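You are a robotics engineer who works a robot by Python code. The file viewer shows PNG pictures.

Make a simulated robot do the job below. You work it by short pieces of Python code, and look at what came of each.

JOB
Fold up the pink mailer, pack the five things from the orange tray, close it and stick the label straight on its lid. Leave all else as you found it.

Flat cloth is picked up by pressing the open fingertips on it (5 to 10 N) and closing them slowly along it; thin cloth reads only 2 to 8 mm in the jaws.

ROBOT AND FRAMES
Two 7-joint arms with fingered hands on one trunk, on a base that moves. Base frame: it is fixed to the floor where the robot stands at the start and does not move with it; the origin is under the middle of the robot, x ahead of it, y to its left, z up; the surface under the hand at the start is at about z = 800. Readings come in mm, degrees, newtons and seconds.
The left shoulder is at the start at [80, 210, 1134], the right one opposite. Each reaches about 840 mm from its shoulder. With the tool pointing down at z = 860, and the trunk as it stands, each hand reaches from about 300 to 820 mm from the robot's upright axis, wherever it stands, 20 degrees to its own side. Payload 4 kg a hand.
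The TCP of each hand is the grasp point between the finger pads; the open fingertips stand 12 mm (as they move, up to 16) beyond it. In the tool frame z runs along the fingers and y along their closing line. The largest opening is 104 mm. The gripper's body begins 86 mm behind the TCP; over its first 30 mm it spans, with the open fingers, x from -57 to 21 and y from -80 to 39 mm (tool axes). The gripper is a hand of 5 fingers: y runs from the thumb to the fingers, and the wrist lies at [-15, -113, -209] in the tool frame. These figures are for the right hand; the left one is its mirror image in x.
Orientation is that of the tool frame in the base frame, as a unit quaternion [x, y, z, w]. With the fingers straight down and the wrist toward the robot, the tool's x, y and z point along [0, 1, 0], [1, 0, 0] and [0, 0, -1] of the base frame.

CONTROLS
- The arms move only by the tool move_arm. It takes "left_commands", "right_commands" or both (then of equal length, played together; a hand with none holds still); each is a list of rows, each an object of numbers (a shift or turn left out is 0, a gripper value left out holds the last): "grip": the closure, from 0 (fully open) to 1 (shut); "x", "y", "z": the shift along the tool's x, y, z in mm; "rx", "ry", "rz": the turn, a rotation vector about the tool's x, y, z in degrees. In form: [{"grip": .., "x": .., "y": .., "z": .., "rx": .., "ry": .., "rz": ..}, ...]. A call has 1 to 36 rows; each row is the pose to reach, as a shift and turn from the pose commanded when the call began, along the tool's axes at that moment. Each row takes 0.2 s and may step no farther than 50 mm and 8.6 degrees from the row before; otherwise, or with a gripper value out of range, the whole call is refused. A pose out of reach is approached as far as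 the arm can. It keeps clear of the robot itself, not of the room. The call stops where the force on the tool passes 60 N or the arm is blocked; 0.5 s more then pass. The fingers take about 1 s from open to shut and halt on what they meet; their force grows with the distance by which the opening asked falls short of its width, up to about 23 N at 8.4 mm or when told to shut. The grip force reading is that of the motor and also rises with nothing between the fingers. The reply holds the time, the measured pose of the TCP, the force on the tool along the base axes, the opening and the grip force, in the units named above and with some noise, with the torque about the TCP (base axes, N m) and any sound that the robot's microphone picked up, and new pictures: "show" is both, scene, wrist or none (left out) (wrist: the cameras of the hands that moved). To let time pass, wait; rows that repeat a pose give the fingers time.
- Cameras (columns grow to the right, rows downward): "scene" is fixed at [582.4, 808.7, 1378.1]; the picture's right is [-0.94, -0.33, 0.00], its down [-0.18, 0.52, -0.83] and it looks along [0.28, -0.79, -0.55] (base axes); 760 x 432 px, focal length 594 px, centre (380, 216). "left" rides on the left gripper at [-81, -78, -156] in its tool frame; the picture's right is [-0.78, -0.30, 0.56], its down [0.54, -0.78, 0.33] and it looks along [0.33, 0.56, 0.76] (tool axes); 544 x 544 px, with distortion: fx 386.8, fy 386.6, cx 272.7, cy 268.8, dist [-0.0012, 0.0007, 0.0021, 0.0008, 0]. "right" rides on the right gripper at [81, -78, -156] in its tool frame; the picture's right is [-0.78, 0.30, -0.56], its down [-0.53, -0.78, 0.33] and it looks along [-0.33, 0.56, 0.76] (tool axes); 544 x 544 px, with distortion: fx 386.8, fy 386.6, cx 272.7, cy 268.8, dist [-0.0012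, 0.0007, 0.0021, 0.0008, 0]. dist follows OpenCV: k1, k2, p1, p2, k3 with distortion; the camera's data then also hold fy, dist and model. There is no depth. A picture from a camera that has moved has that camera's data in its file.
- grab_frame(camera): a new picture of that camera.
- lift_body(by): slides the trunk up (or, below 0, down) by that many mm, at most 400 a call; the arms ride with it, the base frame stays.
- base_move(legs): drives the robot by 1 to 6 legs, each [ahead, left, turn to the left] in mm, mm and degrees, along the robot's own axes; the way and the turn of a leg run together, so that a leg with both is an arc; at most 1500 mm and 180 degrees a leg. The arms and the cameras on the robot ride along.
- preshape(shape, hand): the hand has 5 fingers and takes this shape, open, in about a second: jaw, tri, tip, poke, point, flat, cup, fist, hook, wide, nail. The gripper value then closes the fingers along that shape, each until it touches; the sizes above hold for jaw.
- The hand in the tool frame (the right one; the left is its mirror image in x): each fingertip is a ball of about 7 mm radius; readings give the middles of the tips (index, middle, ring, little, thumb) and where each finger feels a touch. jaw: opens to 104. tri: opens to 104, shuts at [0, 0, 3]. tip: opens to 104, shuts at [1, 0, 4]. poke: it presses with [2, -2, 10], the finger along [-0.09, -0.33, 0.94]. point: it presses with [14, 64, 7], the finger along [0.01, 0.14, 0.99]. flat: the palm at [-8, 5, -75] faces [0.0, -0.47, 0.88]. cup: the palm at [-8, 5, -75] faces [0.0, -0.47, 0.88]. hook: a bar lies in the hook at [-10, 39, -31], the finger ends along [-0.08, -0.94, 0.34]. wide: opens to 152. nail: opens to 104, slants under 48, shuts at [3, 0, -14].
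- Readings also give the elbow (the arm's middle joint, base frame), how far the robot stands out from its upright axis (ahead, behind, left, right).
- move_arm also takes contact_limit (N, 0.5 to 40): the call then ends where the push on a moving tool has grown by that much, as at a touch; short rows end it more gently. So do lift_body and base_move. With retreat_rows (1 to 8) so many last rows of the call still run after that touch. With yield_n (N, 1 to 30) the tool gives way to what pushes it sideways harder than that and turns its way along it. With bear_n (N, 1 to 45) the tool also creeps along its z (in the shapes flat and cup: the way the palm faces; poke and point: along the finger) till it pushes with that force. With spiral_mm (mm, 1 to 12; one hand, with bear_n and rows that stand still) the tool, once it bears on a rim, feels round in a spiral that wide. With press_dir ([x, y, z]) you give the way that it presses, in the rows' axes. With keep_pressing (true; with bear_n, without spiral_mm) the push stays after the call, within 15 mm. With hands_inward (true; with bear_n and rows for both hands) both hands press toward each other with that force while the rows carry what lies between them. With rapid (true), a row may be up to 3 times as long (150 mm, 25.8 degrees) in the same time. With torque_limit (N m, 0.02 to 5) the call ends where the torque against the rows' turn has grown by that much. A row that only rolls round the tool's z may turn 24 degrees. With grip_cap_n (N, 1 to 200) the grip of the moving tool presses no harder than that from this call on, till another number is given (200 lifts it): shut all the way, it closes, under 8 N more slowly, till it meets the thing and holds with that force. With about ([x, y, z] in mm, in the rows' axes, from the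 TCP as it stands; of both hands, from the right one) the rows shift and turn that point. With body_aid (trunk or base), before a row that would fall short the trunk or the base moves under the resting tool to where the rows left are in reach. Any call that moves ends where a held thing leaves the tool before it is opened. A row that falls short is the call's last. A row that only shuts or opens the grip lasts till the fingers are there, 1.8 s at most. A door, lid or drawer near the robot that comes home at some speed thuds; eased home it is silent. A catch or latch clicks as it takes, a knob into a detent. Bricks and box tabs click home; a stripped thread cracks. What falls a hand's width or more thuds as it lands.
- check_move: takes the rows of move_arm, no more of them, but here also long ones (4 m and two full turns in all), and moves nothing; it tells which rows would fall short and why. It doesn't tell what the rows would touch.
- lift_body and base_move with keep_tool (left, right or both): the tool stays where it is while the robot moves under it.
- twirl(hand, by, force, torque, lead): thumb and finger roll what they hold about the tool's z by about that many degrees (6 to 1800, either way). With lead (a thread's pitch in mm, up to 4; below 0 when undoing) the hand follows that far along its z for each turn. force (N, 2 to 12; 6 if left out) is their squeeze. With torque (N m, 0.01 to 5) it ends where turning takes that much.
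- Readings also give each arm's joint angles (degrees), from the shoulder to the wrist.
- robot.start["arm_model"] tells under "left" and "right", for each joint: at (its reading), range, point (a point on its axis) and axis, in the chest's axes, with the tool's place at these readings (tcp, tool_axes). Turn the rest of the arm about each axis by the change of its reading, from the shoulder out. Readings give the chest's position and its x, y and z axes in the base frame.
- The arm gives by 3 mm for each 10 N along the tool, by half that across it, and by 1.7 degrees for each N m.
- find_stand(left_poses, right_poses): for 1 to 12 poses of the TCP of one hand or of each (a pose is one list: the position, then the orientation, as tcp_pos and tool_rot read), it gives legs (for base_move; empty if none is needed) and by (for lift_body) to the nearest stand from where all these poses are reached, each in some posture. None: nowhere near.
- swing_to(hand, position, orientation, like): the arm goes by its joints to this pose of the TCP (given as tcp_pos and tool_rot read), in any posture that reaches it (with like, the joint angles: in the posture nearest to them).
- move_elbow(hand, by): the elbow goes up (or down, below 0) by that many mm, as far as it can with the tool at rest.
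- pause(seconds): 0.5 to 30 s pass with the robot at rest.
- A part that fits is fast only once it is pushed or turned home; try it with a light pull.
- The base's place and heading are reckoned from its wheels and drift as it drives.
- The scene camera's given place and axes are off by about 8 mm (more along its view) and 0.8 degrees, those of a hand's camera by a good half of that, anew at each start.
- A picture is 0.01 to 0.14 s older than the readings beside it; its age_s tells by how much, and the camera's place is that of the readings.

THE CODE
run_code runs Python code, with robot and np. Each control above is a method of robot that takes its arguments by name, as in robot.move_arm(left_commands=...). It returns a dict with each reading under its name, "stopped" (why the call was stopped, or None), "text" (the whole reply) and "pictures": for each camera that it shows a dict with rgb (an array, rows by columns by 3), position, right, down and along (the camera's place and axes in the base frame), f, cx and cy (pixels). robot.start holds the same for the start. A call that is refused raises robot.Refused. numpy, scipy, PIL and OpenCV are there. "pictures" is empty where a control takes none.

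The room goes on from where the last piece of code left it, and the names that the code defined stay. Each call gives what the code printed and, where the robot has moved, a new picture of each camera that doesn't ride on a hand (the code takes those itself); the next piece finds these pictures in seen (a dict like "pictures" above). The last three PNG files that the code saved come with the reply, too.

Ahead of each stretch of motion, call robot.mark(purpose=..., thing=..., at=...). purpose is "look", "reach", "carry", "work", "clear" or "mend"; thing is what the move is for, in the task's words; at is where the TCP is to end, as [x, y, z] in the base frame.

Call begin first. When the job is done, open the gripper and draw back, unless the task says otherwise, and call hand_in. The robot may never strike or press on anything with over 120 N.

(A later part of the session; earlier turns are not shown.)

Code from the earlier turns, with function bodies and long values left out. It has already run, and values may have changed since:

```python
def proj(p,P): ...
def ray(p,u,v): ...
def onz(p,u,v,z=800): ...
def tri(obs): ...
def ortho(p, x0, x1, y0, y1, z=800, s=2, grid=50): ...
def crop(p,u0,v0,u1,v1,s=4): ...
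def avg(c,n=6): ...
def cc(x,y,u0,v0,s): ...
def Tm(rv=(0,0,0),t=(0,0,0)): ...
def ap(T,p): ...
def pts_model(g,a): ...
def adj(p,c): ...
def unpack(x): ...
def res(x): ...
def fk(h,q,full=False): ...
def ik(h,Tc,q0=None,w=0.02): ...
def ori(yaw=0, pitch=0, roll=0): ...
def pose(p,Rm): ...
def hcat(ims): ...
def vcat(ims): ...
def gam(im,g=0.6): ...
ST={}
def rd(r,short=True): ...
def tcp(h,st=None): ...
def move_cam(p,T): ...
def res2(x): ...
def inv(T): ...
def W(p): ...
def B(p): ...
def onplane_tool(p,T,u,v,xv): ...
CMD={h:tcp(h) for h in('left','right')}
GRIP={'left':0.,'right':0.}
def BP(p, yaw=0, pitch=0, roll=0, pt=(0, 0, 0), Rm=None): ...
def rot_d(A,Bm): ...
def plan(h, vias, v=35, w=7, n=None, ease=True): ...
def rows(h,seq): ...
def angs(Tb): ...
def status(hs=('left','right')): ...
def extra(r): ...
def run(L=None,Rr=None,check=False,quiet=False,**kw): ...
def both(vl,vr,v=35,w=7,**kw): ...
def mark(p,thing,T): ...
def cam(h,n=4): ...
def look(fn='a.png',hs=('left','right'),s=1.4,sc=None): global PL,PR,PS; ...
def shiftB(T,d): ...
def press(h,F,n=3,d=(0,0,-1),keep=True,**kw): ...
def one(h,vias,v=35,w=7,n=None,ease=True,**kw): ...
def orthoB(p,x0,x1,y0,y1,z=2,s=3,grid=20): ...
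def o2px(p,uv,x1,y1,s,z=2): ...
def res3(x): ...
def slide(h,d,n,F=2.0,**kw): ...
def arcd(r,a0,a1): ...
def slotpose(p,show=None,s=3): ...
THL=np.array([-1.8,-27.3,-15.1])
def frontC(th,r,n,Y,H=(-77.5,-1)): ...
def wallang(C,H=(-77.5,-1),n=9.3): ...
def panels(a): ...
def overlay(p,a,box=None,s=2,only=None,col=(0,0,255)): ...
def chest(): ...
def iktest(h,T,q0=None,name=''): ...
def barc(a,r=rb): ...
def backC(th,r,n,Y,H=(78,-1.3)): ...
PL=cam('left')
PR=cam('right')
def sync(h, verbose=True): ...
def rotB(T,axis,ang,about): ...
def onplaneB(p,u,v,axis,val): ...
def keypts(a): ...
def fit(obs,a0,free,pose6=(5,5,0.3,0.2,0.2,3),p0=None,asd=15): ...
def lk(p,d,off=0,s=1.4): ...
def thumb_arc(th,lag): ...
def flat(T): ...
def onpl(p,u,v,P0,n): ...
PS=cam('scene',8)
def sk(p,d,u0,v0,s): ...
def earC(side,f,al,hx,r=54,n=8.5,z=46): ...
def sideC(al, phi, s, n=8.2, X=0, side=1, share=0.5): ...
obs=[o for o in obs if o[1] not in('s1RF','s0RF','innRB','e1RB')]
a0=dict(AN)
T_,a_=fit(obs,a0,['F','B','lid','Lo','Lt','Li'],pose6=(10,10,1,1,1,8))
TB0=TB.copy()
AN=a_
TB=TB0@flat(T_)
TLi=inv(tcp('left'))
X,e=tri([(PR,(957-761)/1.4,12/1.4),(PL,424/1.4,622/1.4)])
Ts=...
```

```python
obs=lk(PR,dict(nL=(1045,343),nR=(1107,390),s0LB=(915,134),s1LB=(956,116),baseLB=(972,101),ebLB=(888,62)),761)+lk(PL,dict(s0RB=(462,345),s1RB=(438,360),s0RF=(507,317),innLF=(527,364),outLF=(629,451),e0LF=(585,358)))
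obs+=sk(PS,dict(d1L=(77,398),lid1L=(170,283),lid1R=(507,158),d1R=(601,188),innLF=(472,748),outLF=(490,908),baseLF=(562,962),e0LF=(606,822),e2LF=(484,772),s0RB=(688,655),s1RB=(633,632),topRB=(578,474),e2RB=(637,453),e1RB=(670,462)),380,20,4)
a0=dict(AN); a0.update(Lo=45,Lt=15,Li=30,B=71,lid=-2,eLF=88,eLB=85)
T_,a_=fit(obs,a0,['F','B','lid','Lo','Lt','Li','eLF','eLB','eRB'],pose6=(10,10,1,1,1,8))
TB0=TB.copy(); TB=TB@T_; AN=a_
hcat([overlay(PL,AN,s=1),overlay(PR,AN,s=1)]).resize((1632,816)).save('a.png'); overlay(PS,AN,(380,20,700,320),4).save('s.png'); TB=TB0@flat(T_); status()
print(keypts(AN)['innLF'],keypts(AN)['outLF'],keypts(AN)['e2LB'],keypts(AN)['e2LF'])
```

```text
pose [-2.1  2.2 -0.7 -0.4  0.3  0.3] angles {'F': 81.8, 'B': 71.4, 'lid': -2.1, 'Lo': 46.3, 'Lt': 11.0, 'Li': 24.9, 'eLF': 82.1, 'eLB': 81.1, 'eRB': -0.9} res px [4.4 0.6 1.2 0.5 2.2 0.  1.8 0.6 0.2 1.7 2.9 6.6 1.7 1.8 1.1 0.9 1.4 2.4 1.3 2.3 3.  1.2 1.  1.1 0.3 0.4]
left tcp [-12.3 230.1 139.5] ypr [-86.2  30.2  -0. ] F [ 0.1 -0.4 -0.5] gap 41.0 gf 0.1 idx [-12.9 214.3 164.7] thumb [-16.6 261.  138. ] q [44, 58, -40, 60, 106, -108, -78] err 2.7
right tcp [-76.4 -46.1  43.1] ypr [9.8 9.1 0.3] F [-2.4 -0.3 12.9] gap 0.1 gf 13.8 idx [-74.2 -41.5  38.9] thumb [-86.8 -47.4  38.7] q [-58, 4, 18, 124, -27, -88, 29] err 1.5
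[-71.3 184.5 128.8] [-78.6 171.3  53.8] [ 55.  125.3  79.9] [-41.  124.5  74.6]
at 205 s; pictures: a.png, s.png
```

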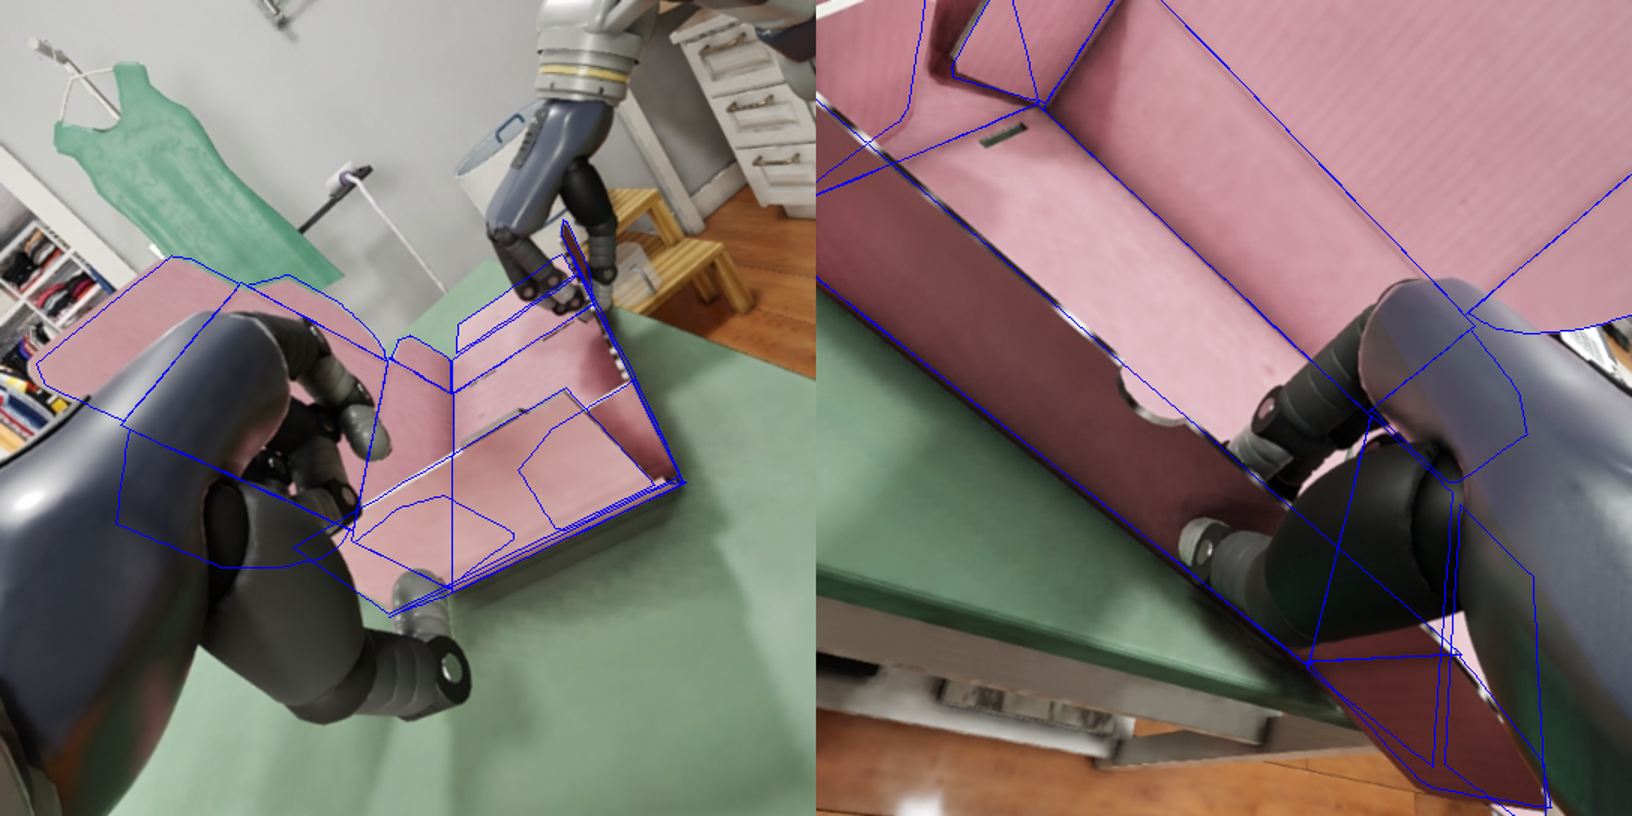

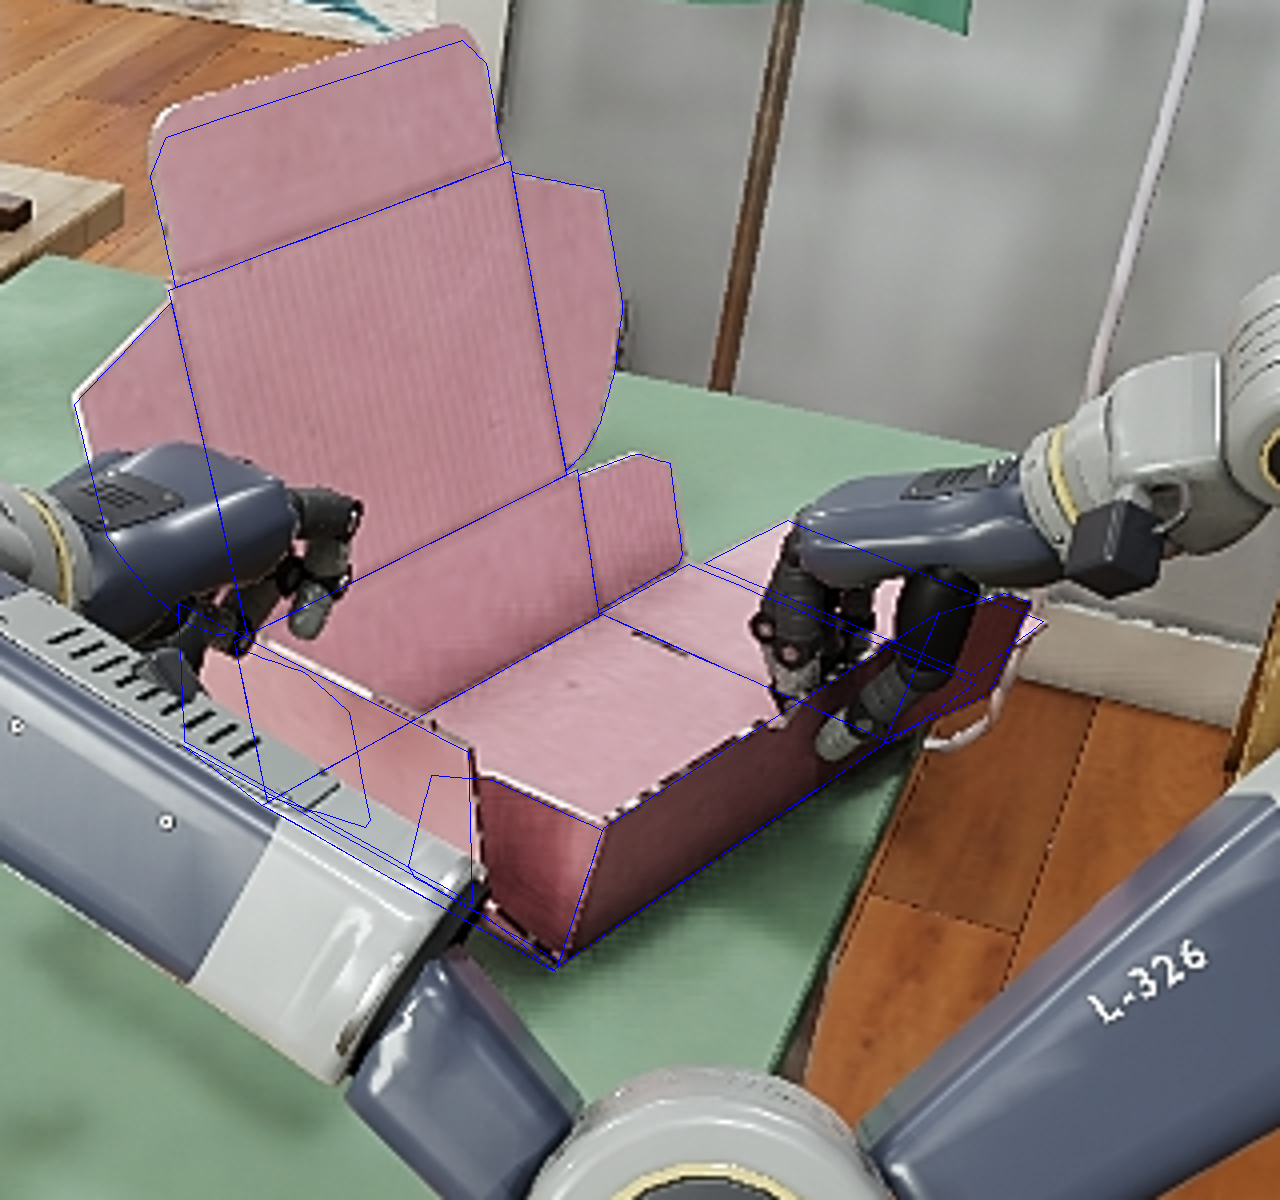

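```python
def jawpose(tip,th,X=-8,side=1):
    # fingertips' centre and thumb's centre in the (Y,Z) plane of the box -> (pose,grip)
    tip=np.array(tip,float); th=np.array(th,float); d=np.linalg.norm(tip-th)
    pt=np.degrees(np.arctan2(tip[1]-th[1],th[0]-tip[0])); g=float(np.clip(1-(d-15)/104,0,1))
    return BP((X,side*tip[0],tip[1]),-90*side,pt,0,(0,59-52*g,3.3)),g
def rollpose(al,ph,s,pt=None,d=None,thz=None,alt=None,X=-8,side=1):
    tip=np.array(sideC(al,ph,s,share=0.45)[1:])
    if thz is None: th=tip+d*np.array([np.cos(np.radians(pt)),-np.sin(np.radians(pt))])
    else:
        a=np.radians(alt); th=np.array([121+(thz-1.2)/np.tan(a)+8.2/np.sin(a),thz])
    return jawpose(tip,th,X,side)
mark('reach','left side wall of the pink mailer',W((-8,245,85)))
r=rd(robot.preshape(shape='jaw',hand='left')); GRIP['left']=0.; extra(r); sync('left'); print(ST['left_fingertips'])
V=[jawpose((199,142),(199+103,142-59.5)),jawpose((196,114),(196+103,114-59.5))]
V+=[rollpose(60,40,53,28,112),rollpose(74,48,51,27,100),rollpose(83,60,49,27,88),rollpose(86,76,47,27,76)]
for T,g in V: print(B(T[:3,3]),angs(inv(TB)@T),round(g,2))
r=one('left',V,v=22,check=True)
```

```text
> right_still pressing with: 13
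  > right_touch: [[4.3, -2.1, 4.1], [-9.5, -4.9, 1.9], [-25.8, -7.4, -1.2], -, [-0.1, -6.4, 3.2]]
sync left cmd-measured [-2.1 -1.6  0.1] 0.85 cmd-tracked [ 0.2 -0.6  0.9] 0.61
[[-5.0, 56.4, 3.7], [10.8, 51.1, 3.9], [28.5, 52.5, 2.6], [43.5, 47.6, -14.4], [-1.6, -59.5, 0.9]]
[ -8.  251.7 115.4] [-90.  30.   0.] 0.0
[ -8.  248.7  87.4] [-90.  30.   0.] 0.0
[ -8.  208.3 101.6] [-90.  28.   0.] 0.07
[ -8.  165.9 106.2] [-90.  27.  -0.] 0.18
[ -8.  133.5  99.3] [-90.  27.  -0.] 0.3
[ -8.  115.3  88.1] [-90.  27.   0.] 0.41
CHECK 11 every row is in reach
left fingertips at the last pose, as now bent (base frame): [[645.0, -27.0, 912.0], [657.0, -39.0, 914.0], [673.0, -46.0, 918.0], [692.0, -43.0, 933.0], [699.0, 60.0, 862.0]]
at 207 s; pictures: scene
```

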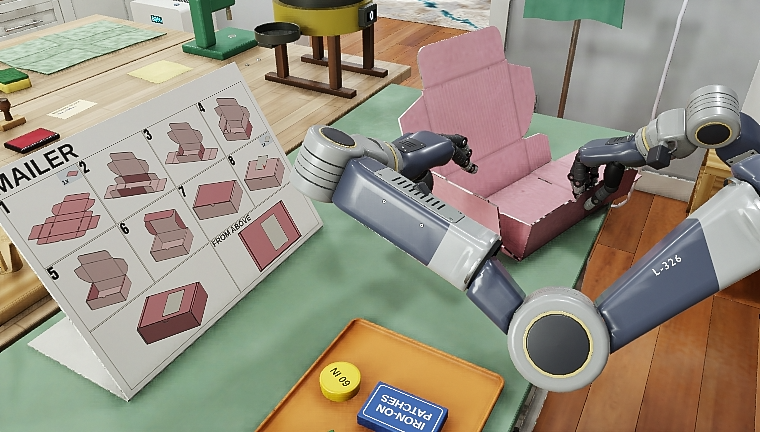

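```python
mark('work','left side wall of the pink mailer',V[-1][0])
r=one('left',V,v=18,grip_cap_n=20)
status(['right']); print(ST['left_fingertips'])
look('a.png',sc=(380,20,700,320,4))
```

```text
> left_touch: [[-10.1, 39.1, 10.6], [8.5, 32.9, 10.6], -, -, -]
  > right_still pressing with: 13
  > right_touch: [[8.6, -1.3, 4.3], [-9.9, -5.4, 2.0], [-26.1, -8.0, 0.5], -, [-0.1, -5.6, 3.6]]
  > left joints allow a turn about the tool's z of: [100.0, -230.0]
left tcp [ -5.5 114.8  88.7] ypr [-89.9  27.6   0.1] F [0.4 1.7 3.1] gap 58.4 gf 0.1 idx [-12.1  79.7 103.3] thumb [ -6.1 146.7  69.1] q [38, 51, -50, 69, 102, -95, -76] err 2.6
right tcp [-75.8 -46.   42.1] ypr [9.5 9.1 0.3] F [-1.7 -0.9 11.3] gap 0.1 gf 13.6 idx [-74.7 -37.9  38. ] thumb [-86.2 -46.4  37.8] q [-58, 4, 18, 124, -27, -88, 29] err 2.5
[[-6.6, 37.8, 3.3], [11.1, 34.1, 3.4], [28.2, 37.5, 0.6], [42.9, 40.1, -12.4], [-0.5, -37.4, 2.6]]
at 211 s; pictures: scene, a.png, s.png
```

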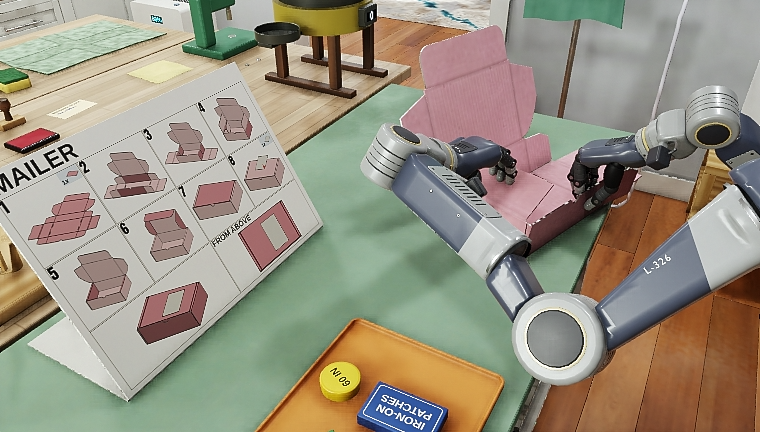

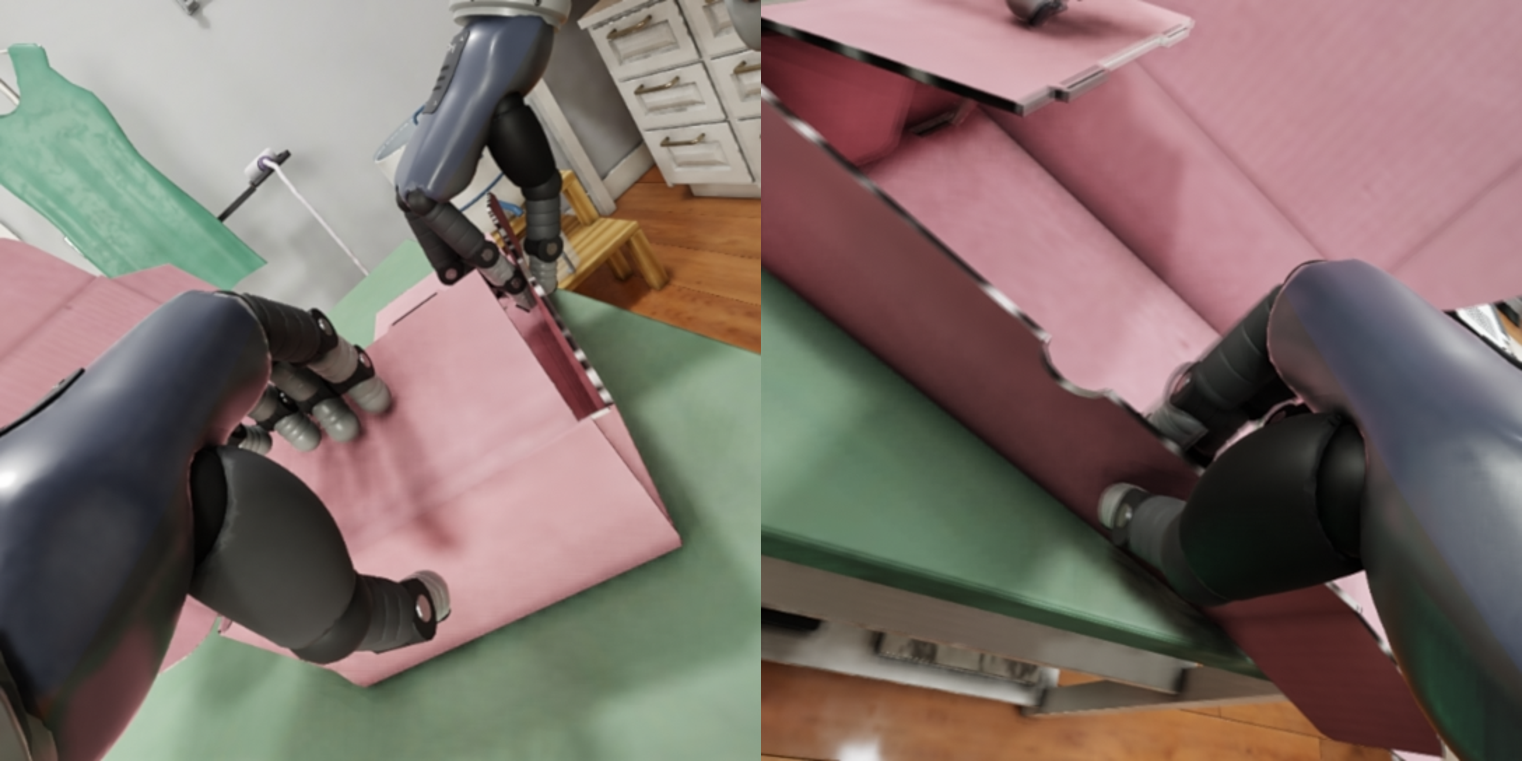

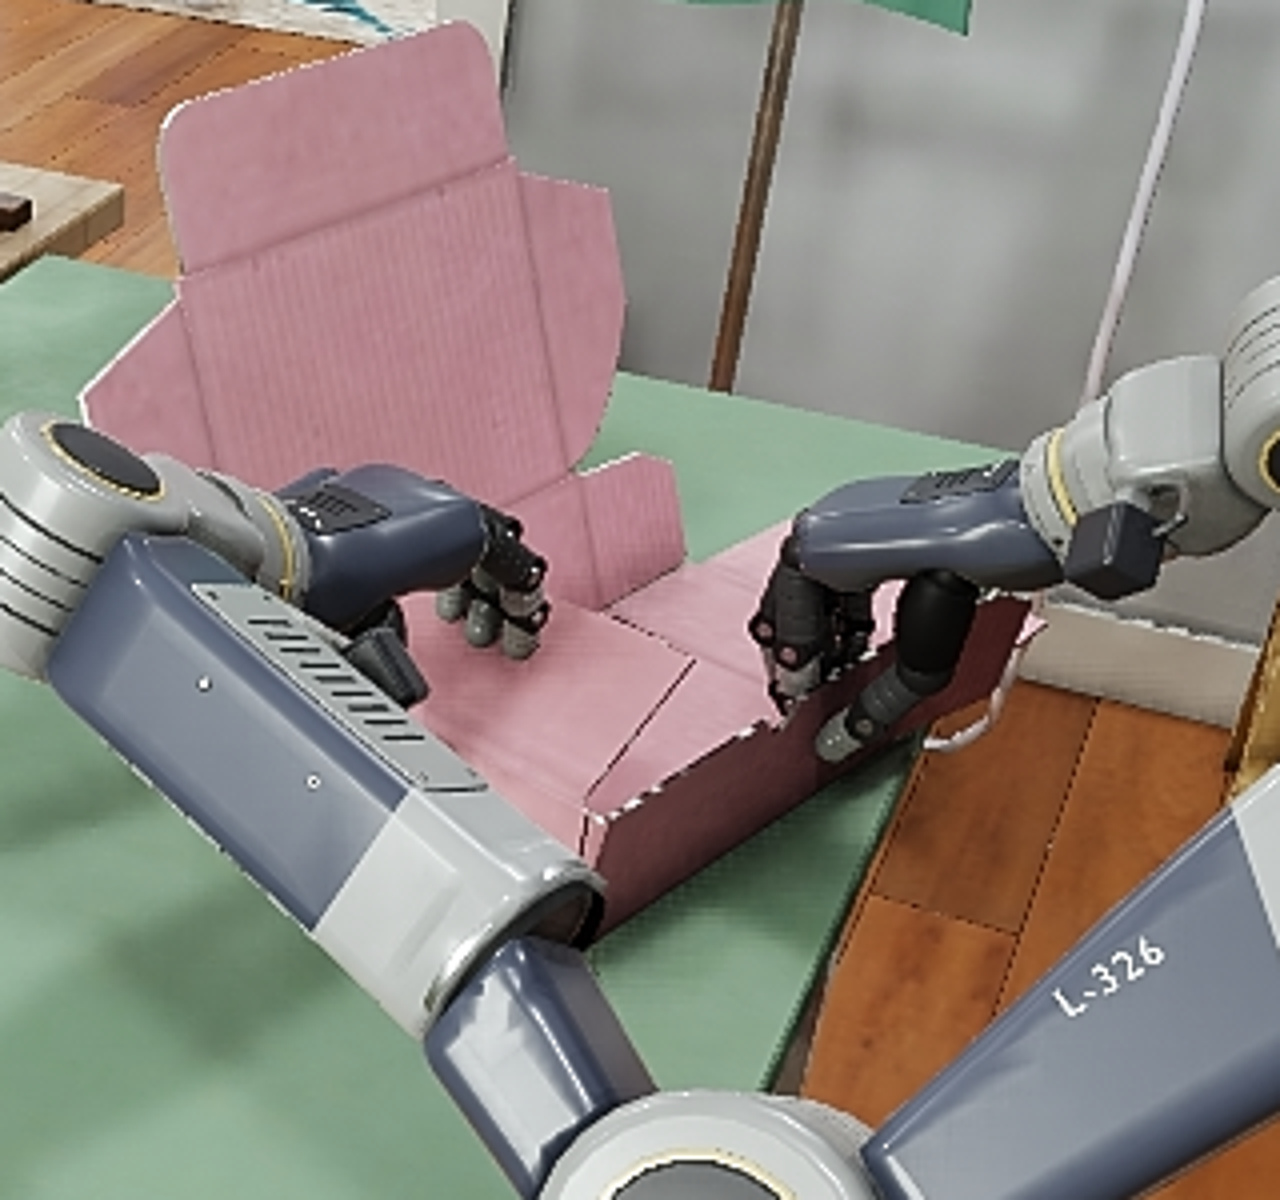

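```python
V=[rollpose(86,95,44,thz=56,alt=83),rollpose(86,115,43,thz=49,alt=85),rollpose(87,135,42,thz=43,alt=86)]
for T,g in V: print(B(T[:3,3]),angs(inv(TB)@T),round(g,2))
mark('work','left inner wall of the pink mailer',V[-1][0])
r=one('left',V,v=8,contact_limit=14)
status(['right']); print(ST['left_fingertips'])
look('a.png',sc=(380,20,700,320,4))
```

```text
[ -8.  107.9  74.5] [-90.   27.7   0. ] 0.51
[ -8.  106.4  63.1] [-90.   21.4   0. ] 0.57
[ -8.  107.5  52.6] [-90.   14.2   0. ] 0.65
  > left_touch: [[-9.9, 26.5, 11.6], [11.1, 23.7, 11.5], -, -, [-2.0, -12.5, 4.3]]
  > right_still pressing with: 13
  > right_touch: [[6.1, -2.8, 4.0], [-9.4, -5.6, 2.1], [-26.0, -7.9, 0.2], -, [-1.5, -6.4, 1.7]]
  > left joints allow a turn about the tool's z of: [100.0, -230.0]
  > stopped in row 6 (left hand): the force on the tool changed by as much as was asked; the commanded pose now lies on the row's line, as far along as the tool got
STOPPED stopped in row 6 (left hand): the force on the tool changed by as much as was asked; the commanded pose now lies on the row's line, as far along as the tool got
left tcp [ -6.9 107.7  73.1] ypr [-89.5  24.3   0.2] F [1.1 3.7 3.4] gap 35.1 gf 5.5 idx [-13.2  83.4  80. ] thumb [ -7.5 122.6  64.3] q [37, 50, -51, 71, 98, -93, -76] err 0.0
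right tcp [-75.9 -46.1  41.4] ypr [9.8 9.1 0.5] F [-2.5  0.3 10. ] gap 0.1 gf 14.3 idx [-74.6 -39.3  37.8] thumb [-86.6 -48.3  37.2] q [-58, 4, 18, 124, -27, -88, 29] err 3.2
[[-6.5, 25.0, 3.7], [11.0, 26.6, 3.3], [28.3, 24.7, -0.3], [43.6, 26.6, -12.2], [-0.5, -17.2, 1.9]]
at 213 s; pictures: scene, a.png, s.png
```

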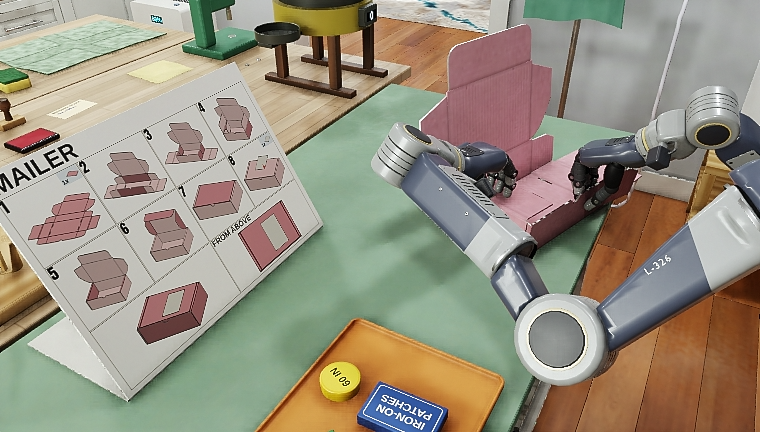

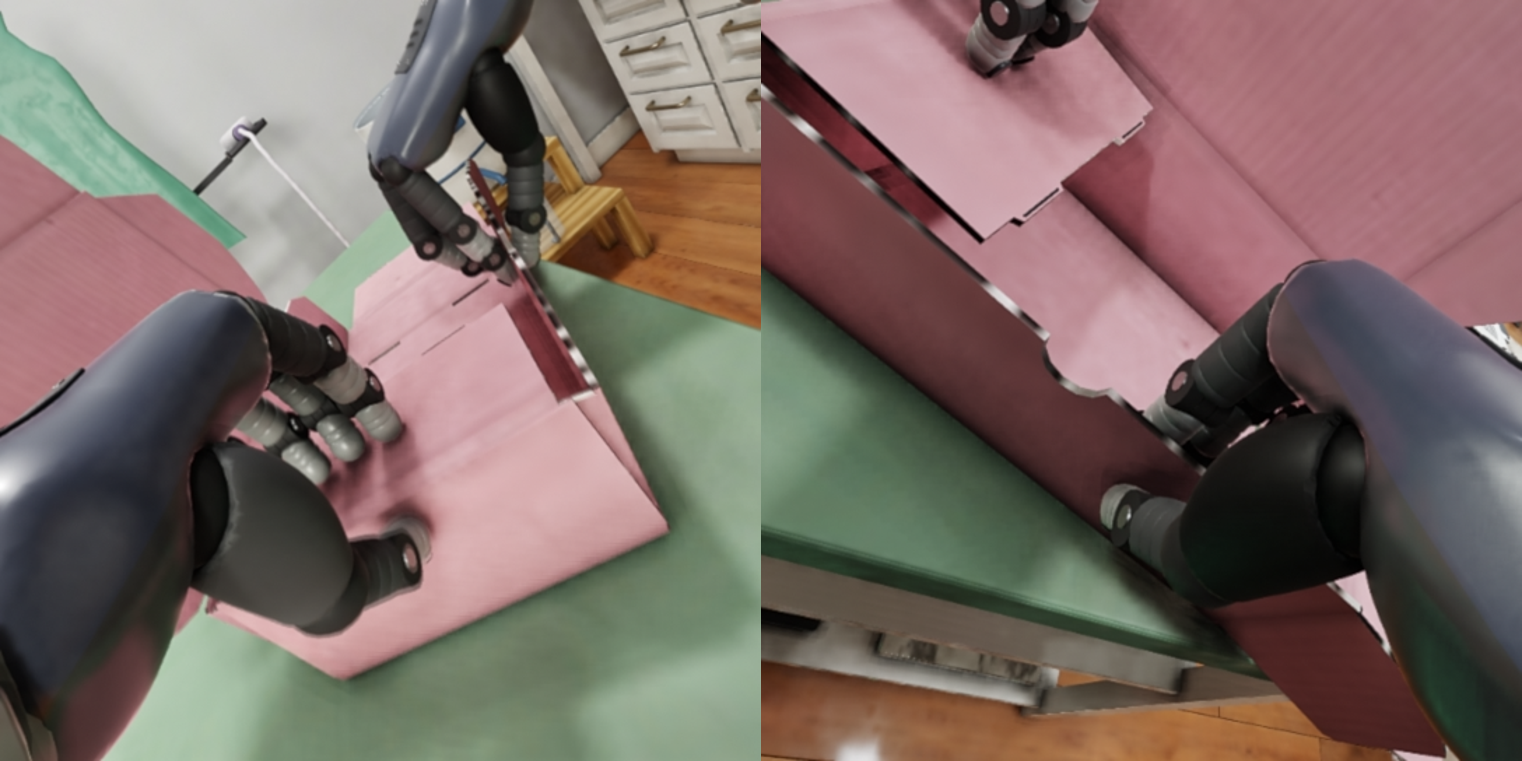

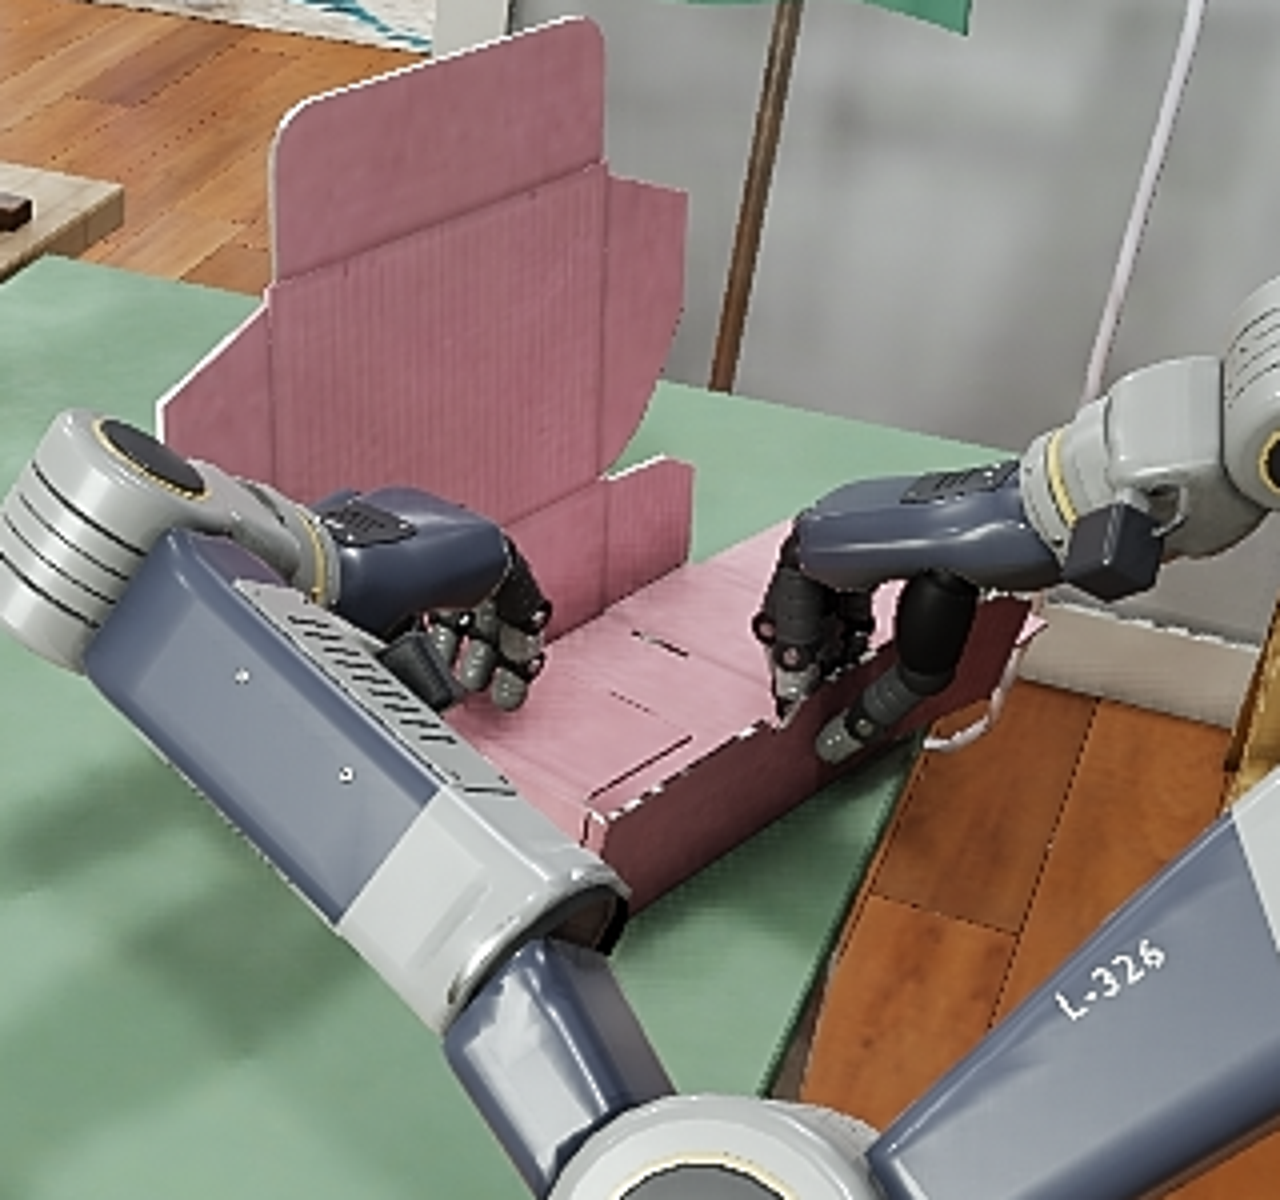

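```python
obs=lk(PR,dict(nL=(1045,343),nR=(1107,392),innLF=(981,238),innLB=(1152,106)),761)+lk(PL,dict(s0RB=(400,343),s1RB=(370,363),s0RF=(453,304),s1RF=(488,280),innLF=(503,304),outLF=(573,400),e0LF=(597,386),baseLF=(668,527),baseLB=(342,680)))
obs+=sk(PS,dict(d1L=(160,404),lid1L=(267,288),lid1R=(607,160),d1R=(688,192),innLF=(692,735),e0LF=(606,820),s0RB=(688,655),s1RB=(633,632),topRB=(606,478),e2RB=(667,457),e1RB=(692,466)),380,20,4)
obs=[o for o in obs if not(o[0] is PL and o[1].startswith('base'))]
a0=dict(AN); a0.update(Lo=93,Lt=40,Li=60,B=84,lid=-2)
T_,a_=fit(obs,a0,['F','B','lid','Lo','Lt','Li','eRB'],pose6=(4,4,0.5,.5,.5,2))
TB0=TB.copy(); TB=TB@T_; AN=a_
hcat([overlay(PL,AN,s=1),overlay(PR,AN,s=1)]).resize((1632,816)).save('a.png'); TB=TB0@flat(T_); status(); sync('left')
gam(crop(PR,0,0,200,200,5)).save('b.png')
for u,v in[(668,527),(342,680)]: print(onplaneB(PL,u/1.4,v/1.4,2,0))
```

```text
pose [ 1.7 -1.9  0.1  0.  -0.1 -0.4] angles {'F': 80.3, 'B': 83.8, 'lid': -1.0, 'Lo': 93.4, 'Lt': 40.8, 'Li': 54.0, 'eRB': -1.0} res px [ 3.   2.1  3.7  1.1  1.3  1.4  1.9  2.4  4.   1.  10.9  0.9  0.4  0.7  0.5  2.8  1.8  0.5  0.6  1.9  0.6  0.6]
left tcp [ -9.3 109.5  73.1] ypr [-89.1  24.3   0.2] F [1.1 3.7 3.4] gap 35.1 gf 5.5 idx [-15.5  85.1  80. ] thumb [-10.  124.4  64.3] q [37, 50, -51, 71, 98, -93, -76] err 0.0
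right tcp [-77.3 -44.7  41.4] ypr [10.2  9.1  0.5] F [-2.5  0.3 10. ] gap 0.1 gf 14.3 idx [-76.  -38.   37.8] thumb [-87.9 -47.   37.2] q [-58, 4, 18, 124, -27, -88, 29] err 3.2
sync left cmd-measured [ 0.1 -0.3 -2.9] 0.38 cmd-tracked [ 0.1 -0.3 -2.9] 0.38
[-77.4 118.1   0. ]
[ 78.8 120.1   0. ]
at 213 s; pictures: scene, a.png, b.png
```

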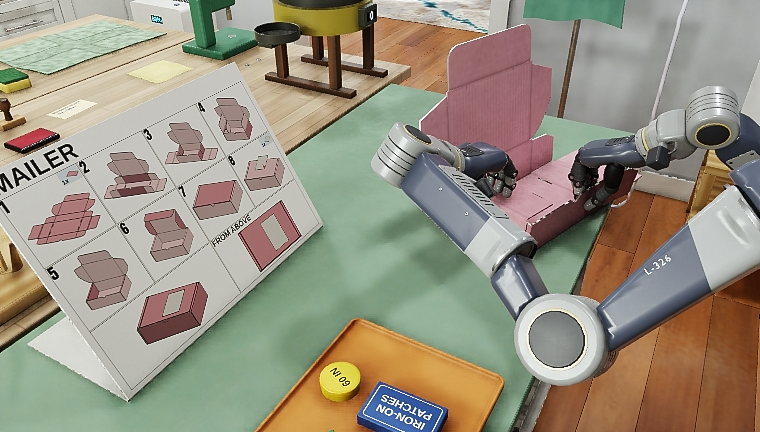

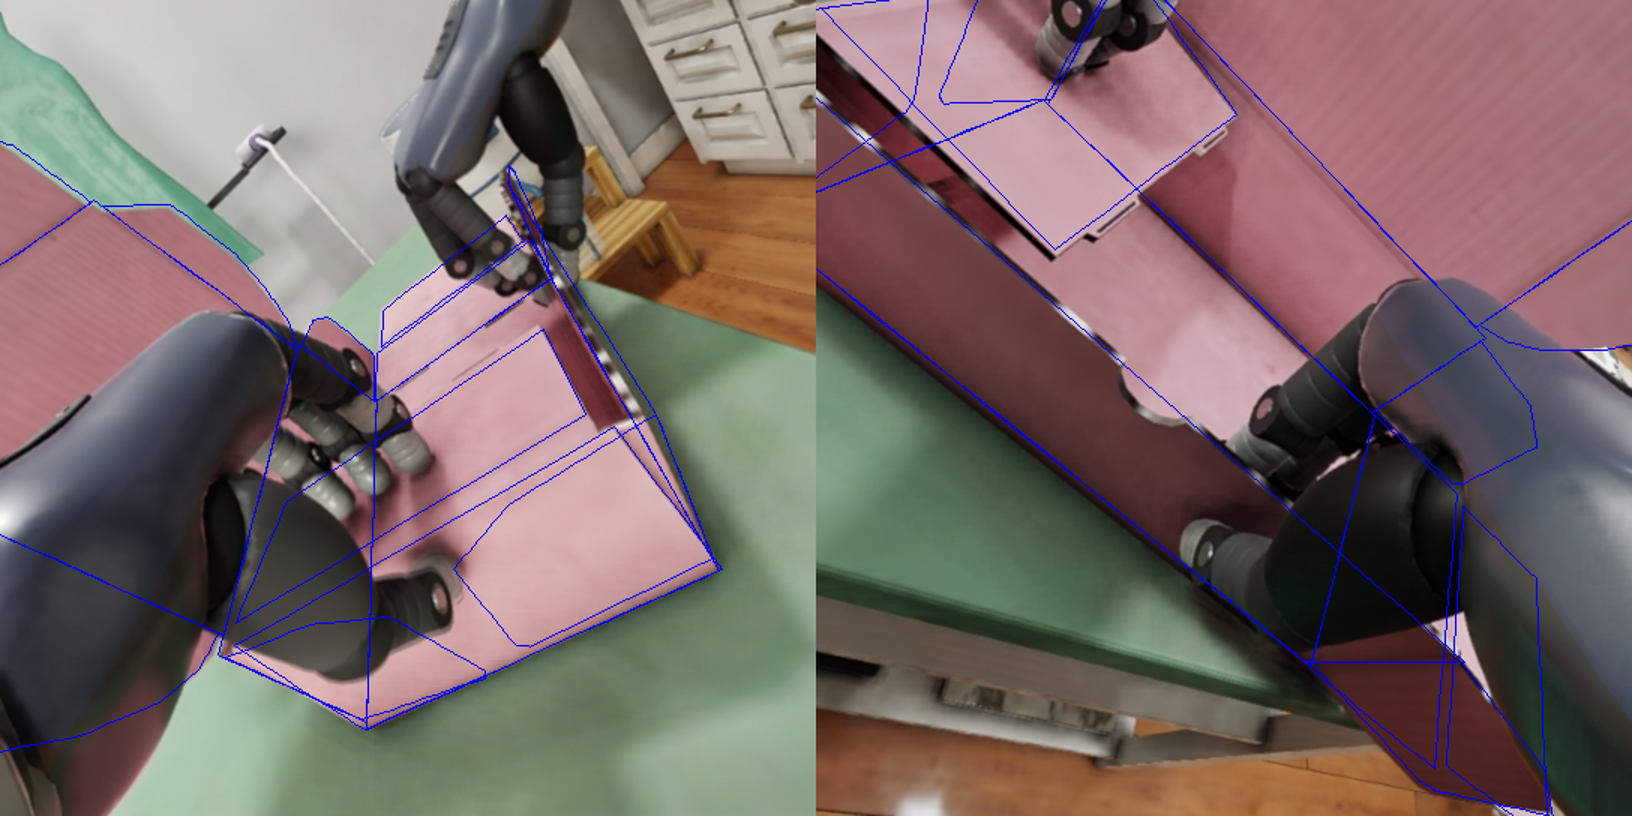

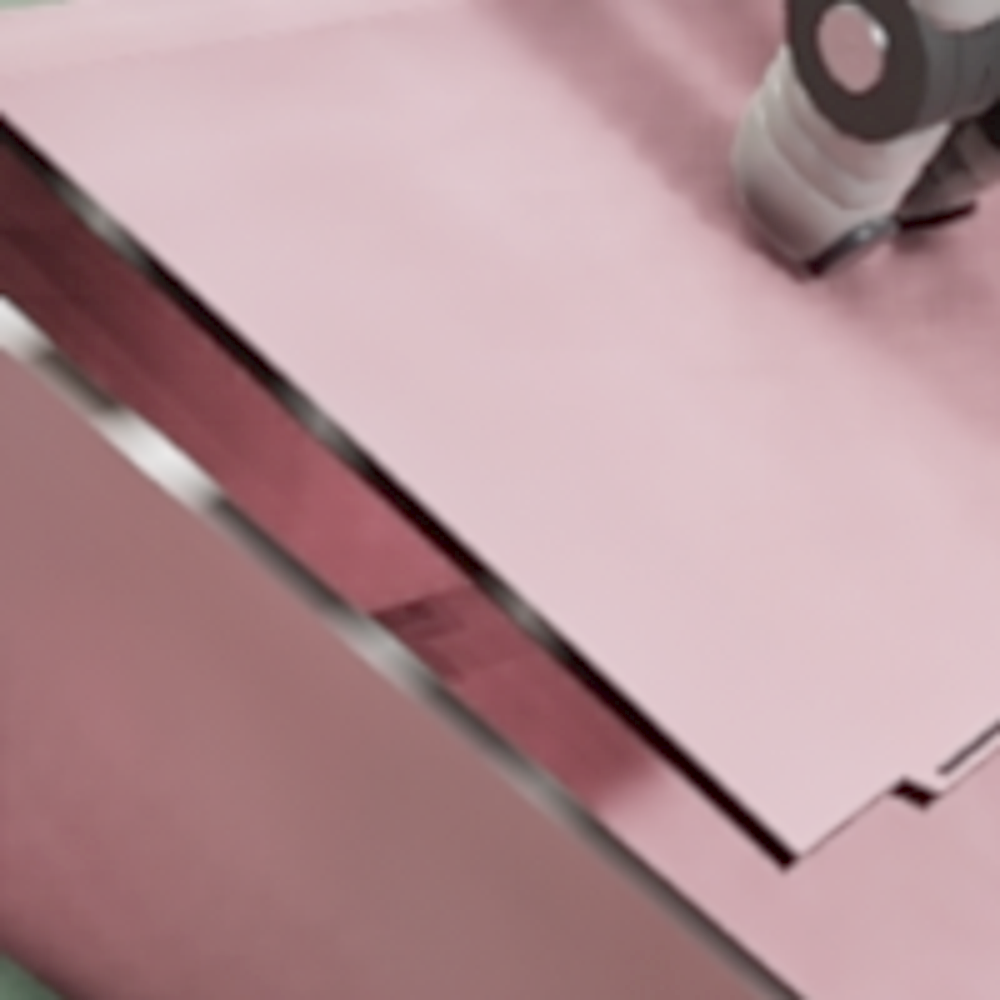

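```python
sync('right')
mark('work','front wall of the pink mailer, held upright',shiftB(CMD['right'],(5,0,0)))
r=slide('right',(5,0,0),2,F=13,keep_pressing=True)
V=[jawpose((80,78),(134,57)),rollpose(87,115,39,thz=50,alt=85),rollpose(87,135,38,thz=44,alt=86)]
for T,g in V: print(B(T[:3,3]),angs(inv(TB)@T),round(g,2))
mark('work','left inner wall of the pink mailer',V[-1][0])
r=one('left',V,v=6)
status(['right']); print(ST['left_fingertips'])
look('a.png',sc=(380,20,700,320,4))
```

```text
sync right cmd-measured [ 0.  -0.3 -6.3] 0.45 cmd-tracked [ 0.9 -0.9 -9.3] 0.37
  > left_touch: [-, [9.5, 25.5, 12.0], -, -, -]
  > right_still pressing with: 13
  > right_touch: [[5.8, -3.3, 2.9], [-10.0, -6.0, 1.3], -, -, [-1.4, -8.2, 3.3]]
  > right joints allow a turn about the tool's z of: [190.0, -90.0]
right tcp [-75.4 -43.5  40.8] ypr [10.1  9.   0.5] F [-7.8  0.1 12.8] gap 0.2 gf 14.3 idx [-75.9 -37.9  37.3] thumb [-87.8 -44.7  36.4] q [-58, 4, 18, 123, -27, -88, 29] err 0.0
[ -8.  107.7  70.8] [-90.   21.3   0. ] 0.59
[ -8.  107.7  64. ] [-90.  22.   0.] 0.59
[ -8.  109.2  54.5] [-90.   16.9   0. ] 0.67
  > left_touch: [[-6.5, 19.6, 7.0], [10.9, 19.7, 7.8], [28.1, 17.6, 4.1], -, [-0.2, -14.8, 3.7]]
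  > right_still pressing with: 13
  > right_touch: [[5.3, -2.9, 3.5], [-10.2, -6.0, 0.8], [-26.3, -7.5, -1.3], -, [-0.5, -8.1, 3.0]]
  > left joints allow a turn about the tool's z of: [110.0, -220.0]
left tcp [ -8.4 108.7  56.7] ypr [-90.1  17.1   0. ] F [-1.1  1.   3.9] gap 33.5 gf 4.8 idx [-14.6  84.3  59.6] thumb [ -8.  127.9  47.8] q [36, 51, -53, 72, 94, -92, -74] err 2.3
right tcp [-73.2 -43.1  40.4] ypr [10.2  9.1  0.6] F [-1.8  0.2 12.9] gap 0.2 gf 14.6 idx [-72.5 -37.1  37.6] thumb [-85.5 -44.4  36. ] q [-58, 4, 19, 123, -27, -88, 29] err 2.3
[[-6.2, 24.2, 4.4], [10.9, 24.9, 3.5], [28.3, 21.7, 0.3], [42.1, 23.3, -11.8], [0.3, -21.0, 2.8]]
at 215 s; pictures: scene, a.png, s.png
```

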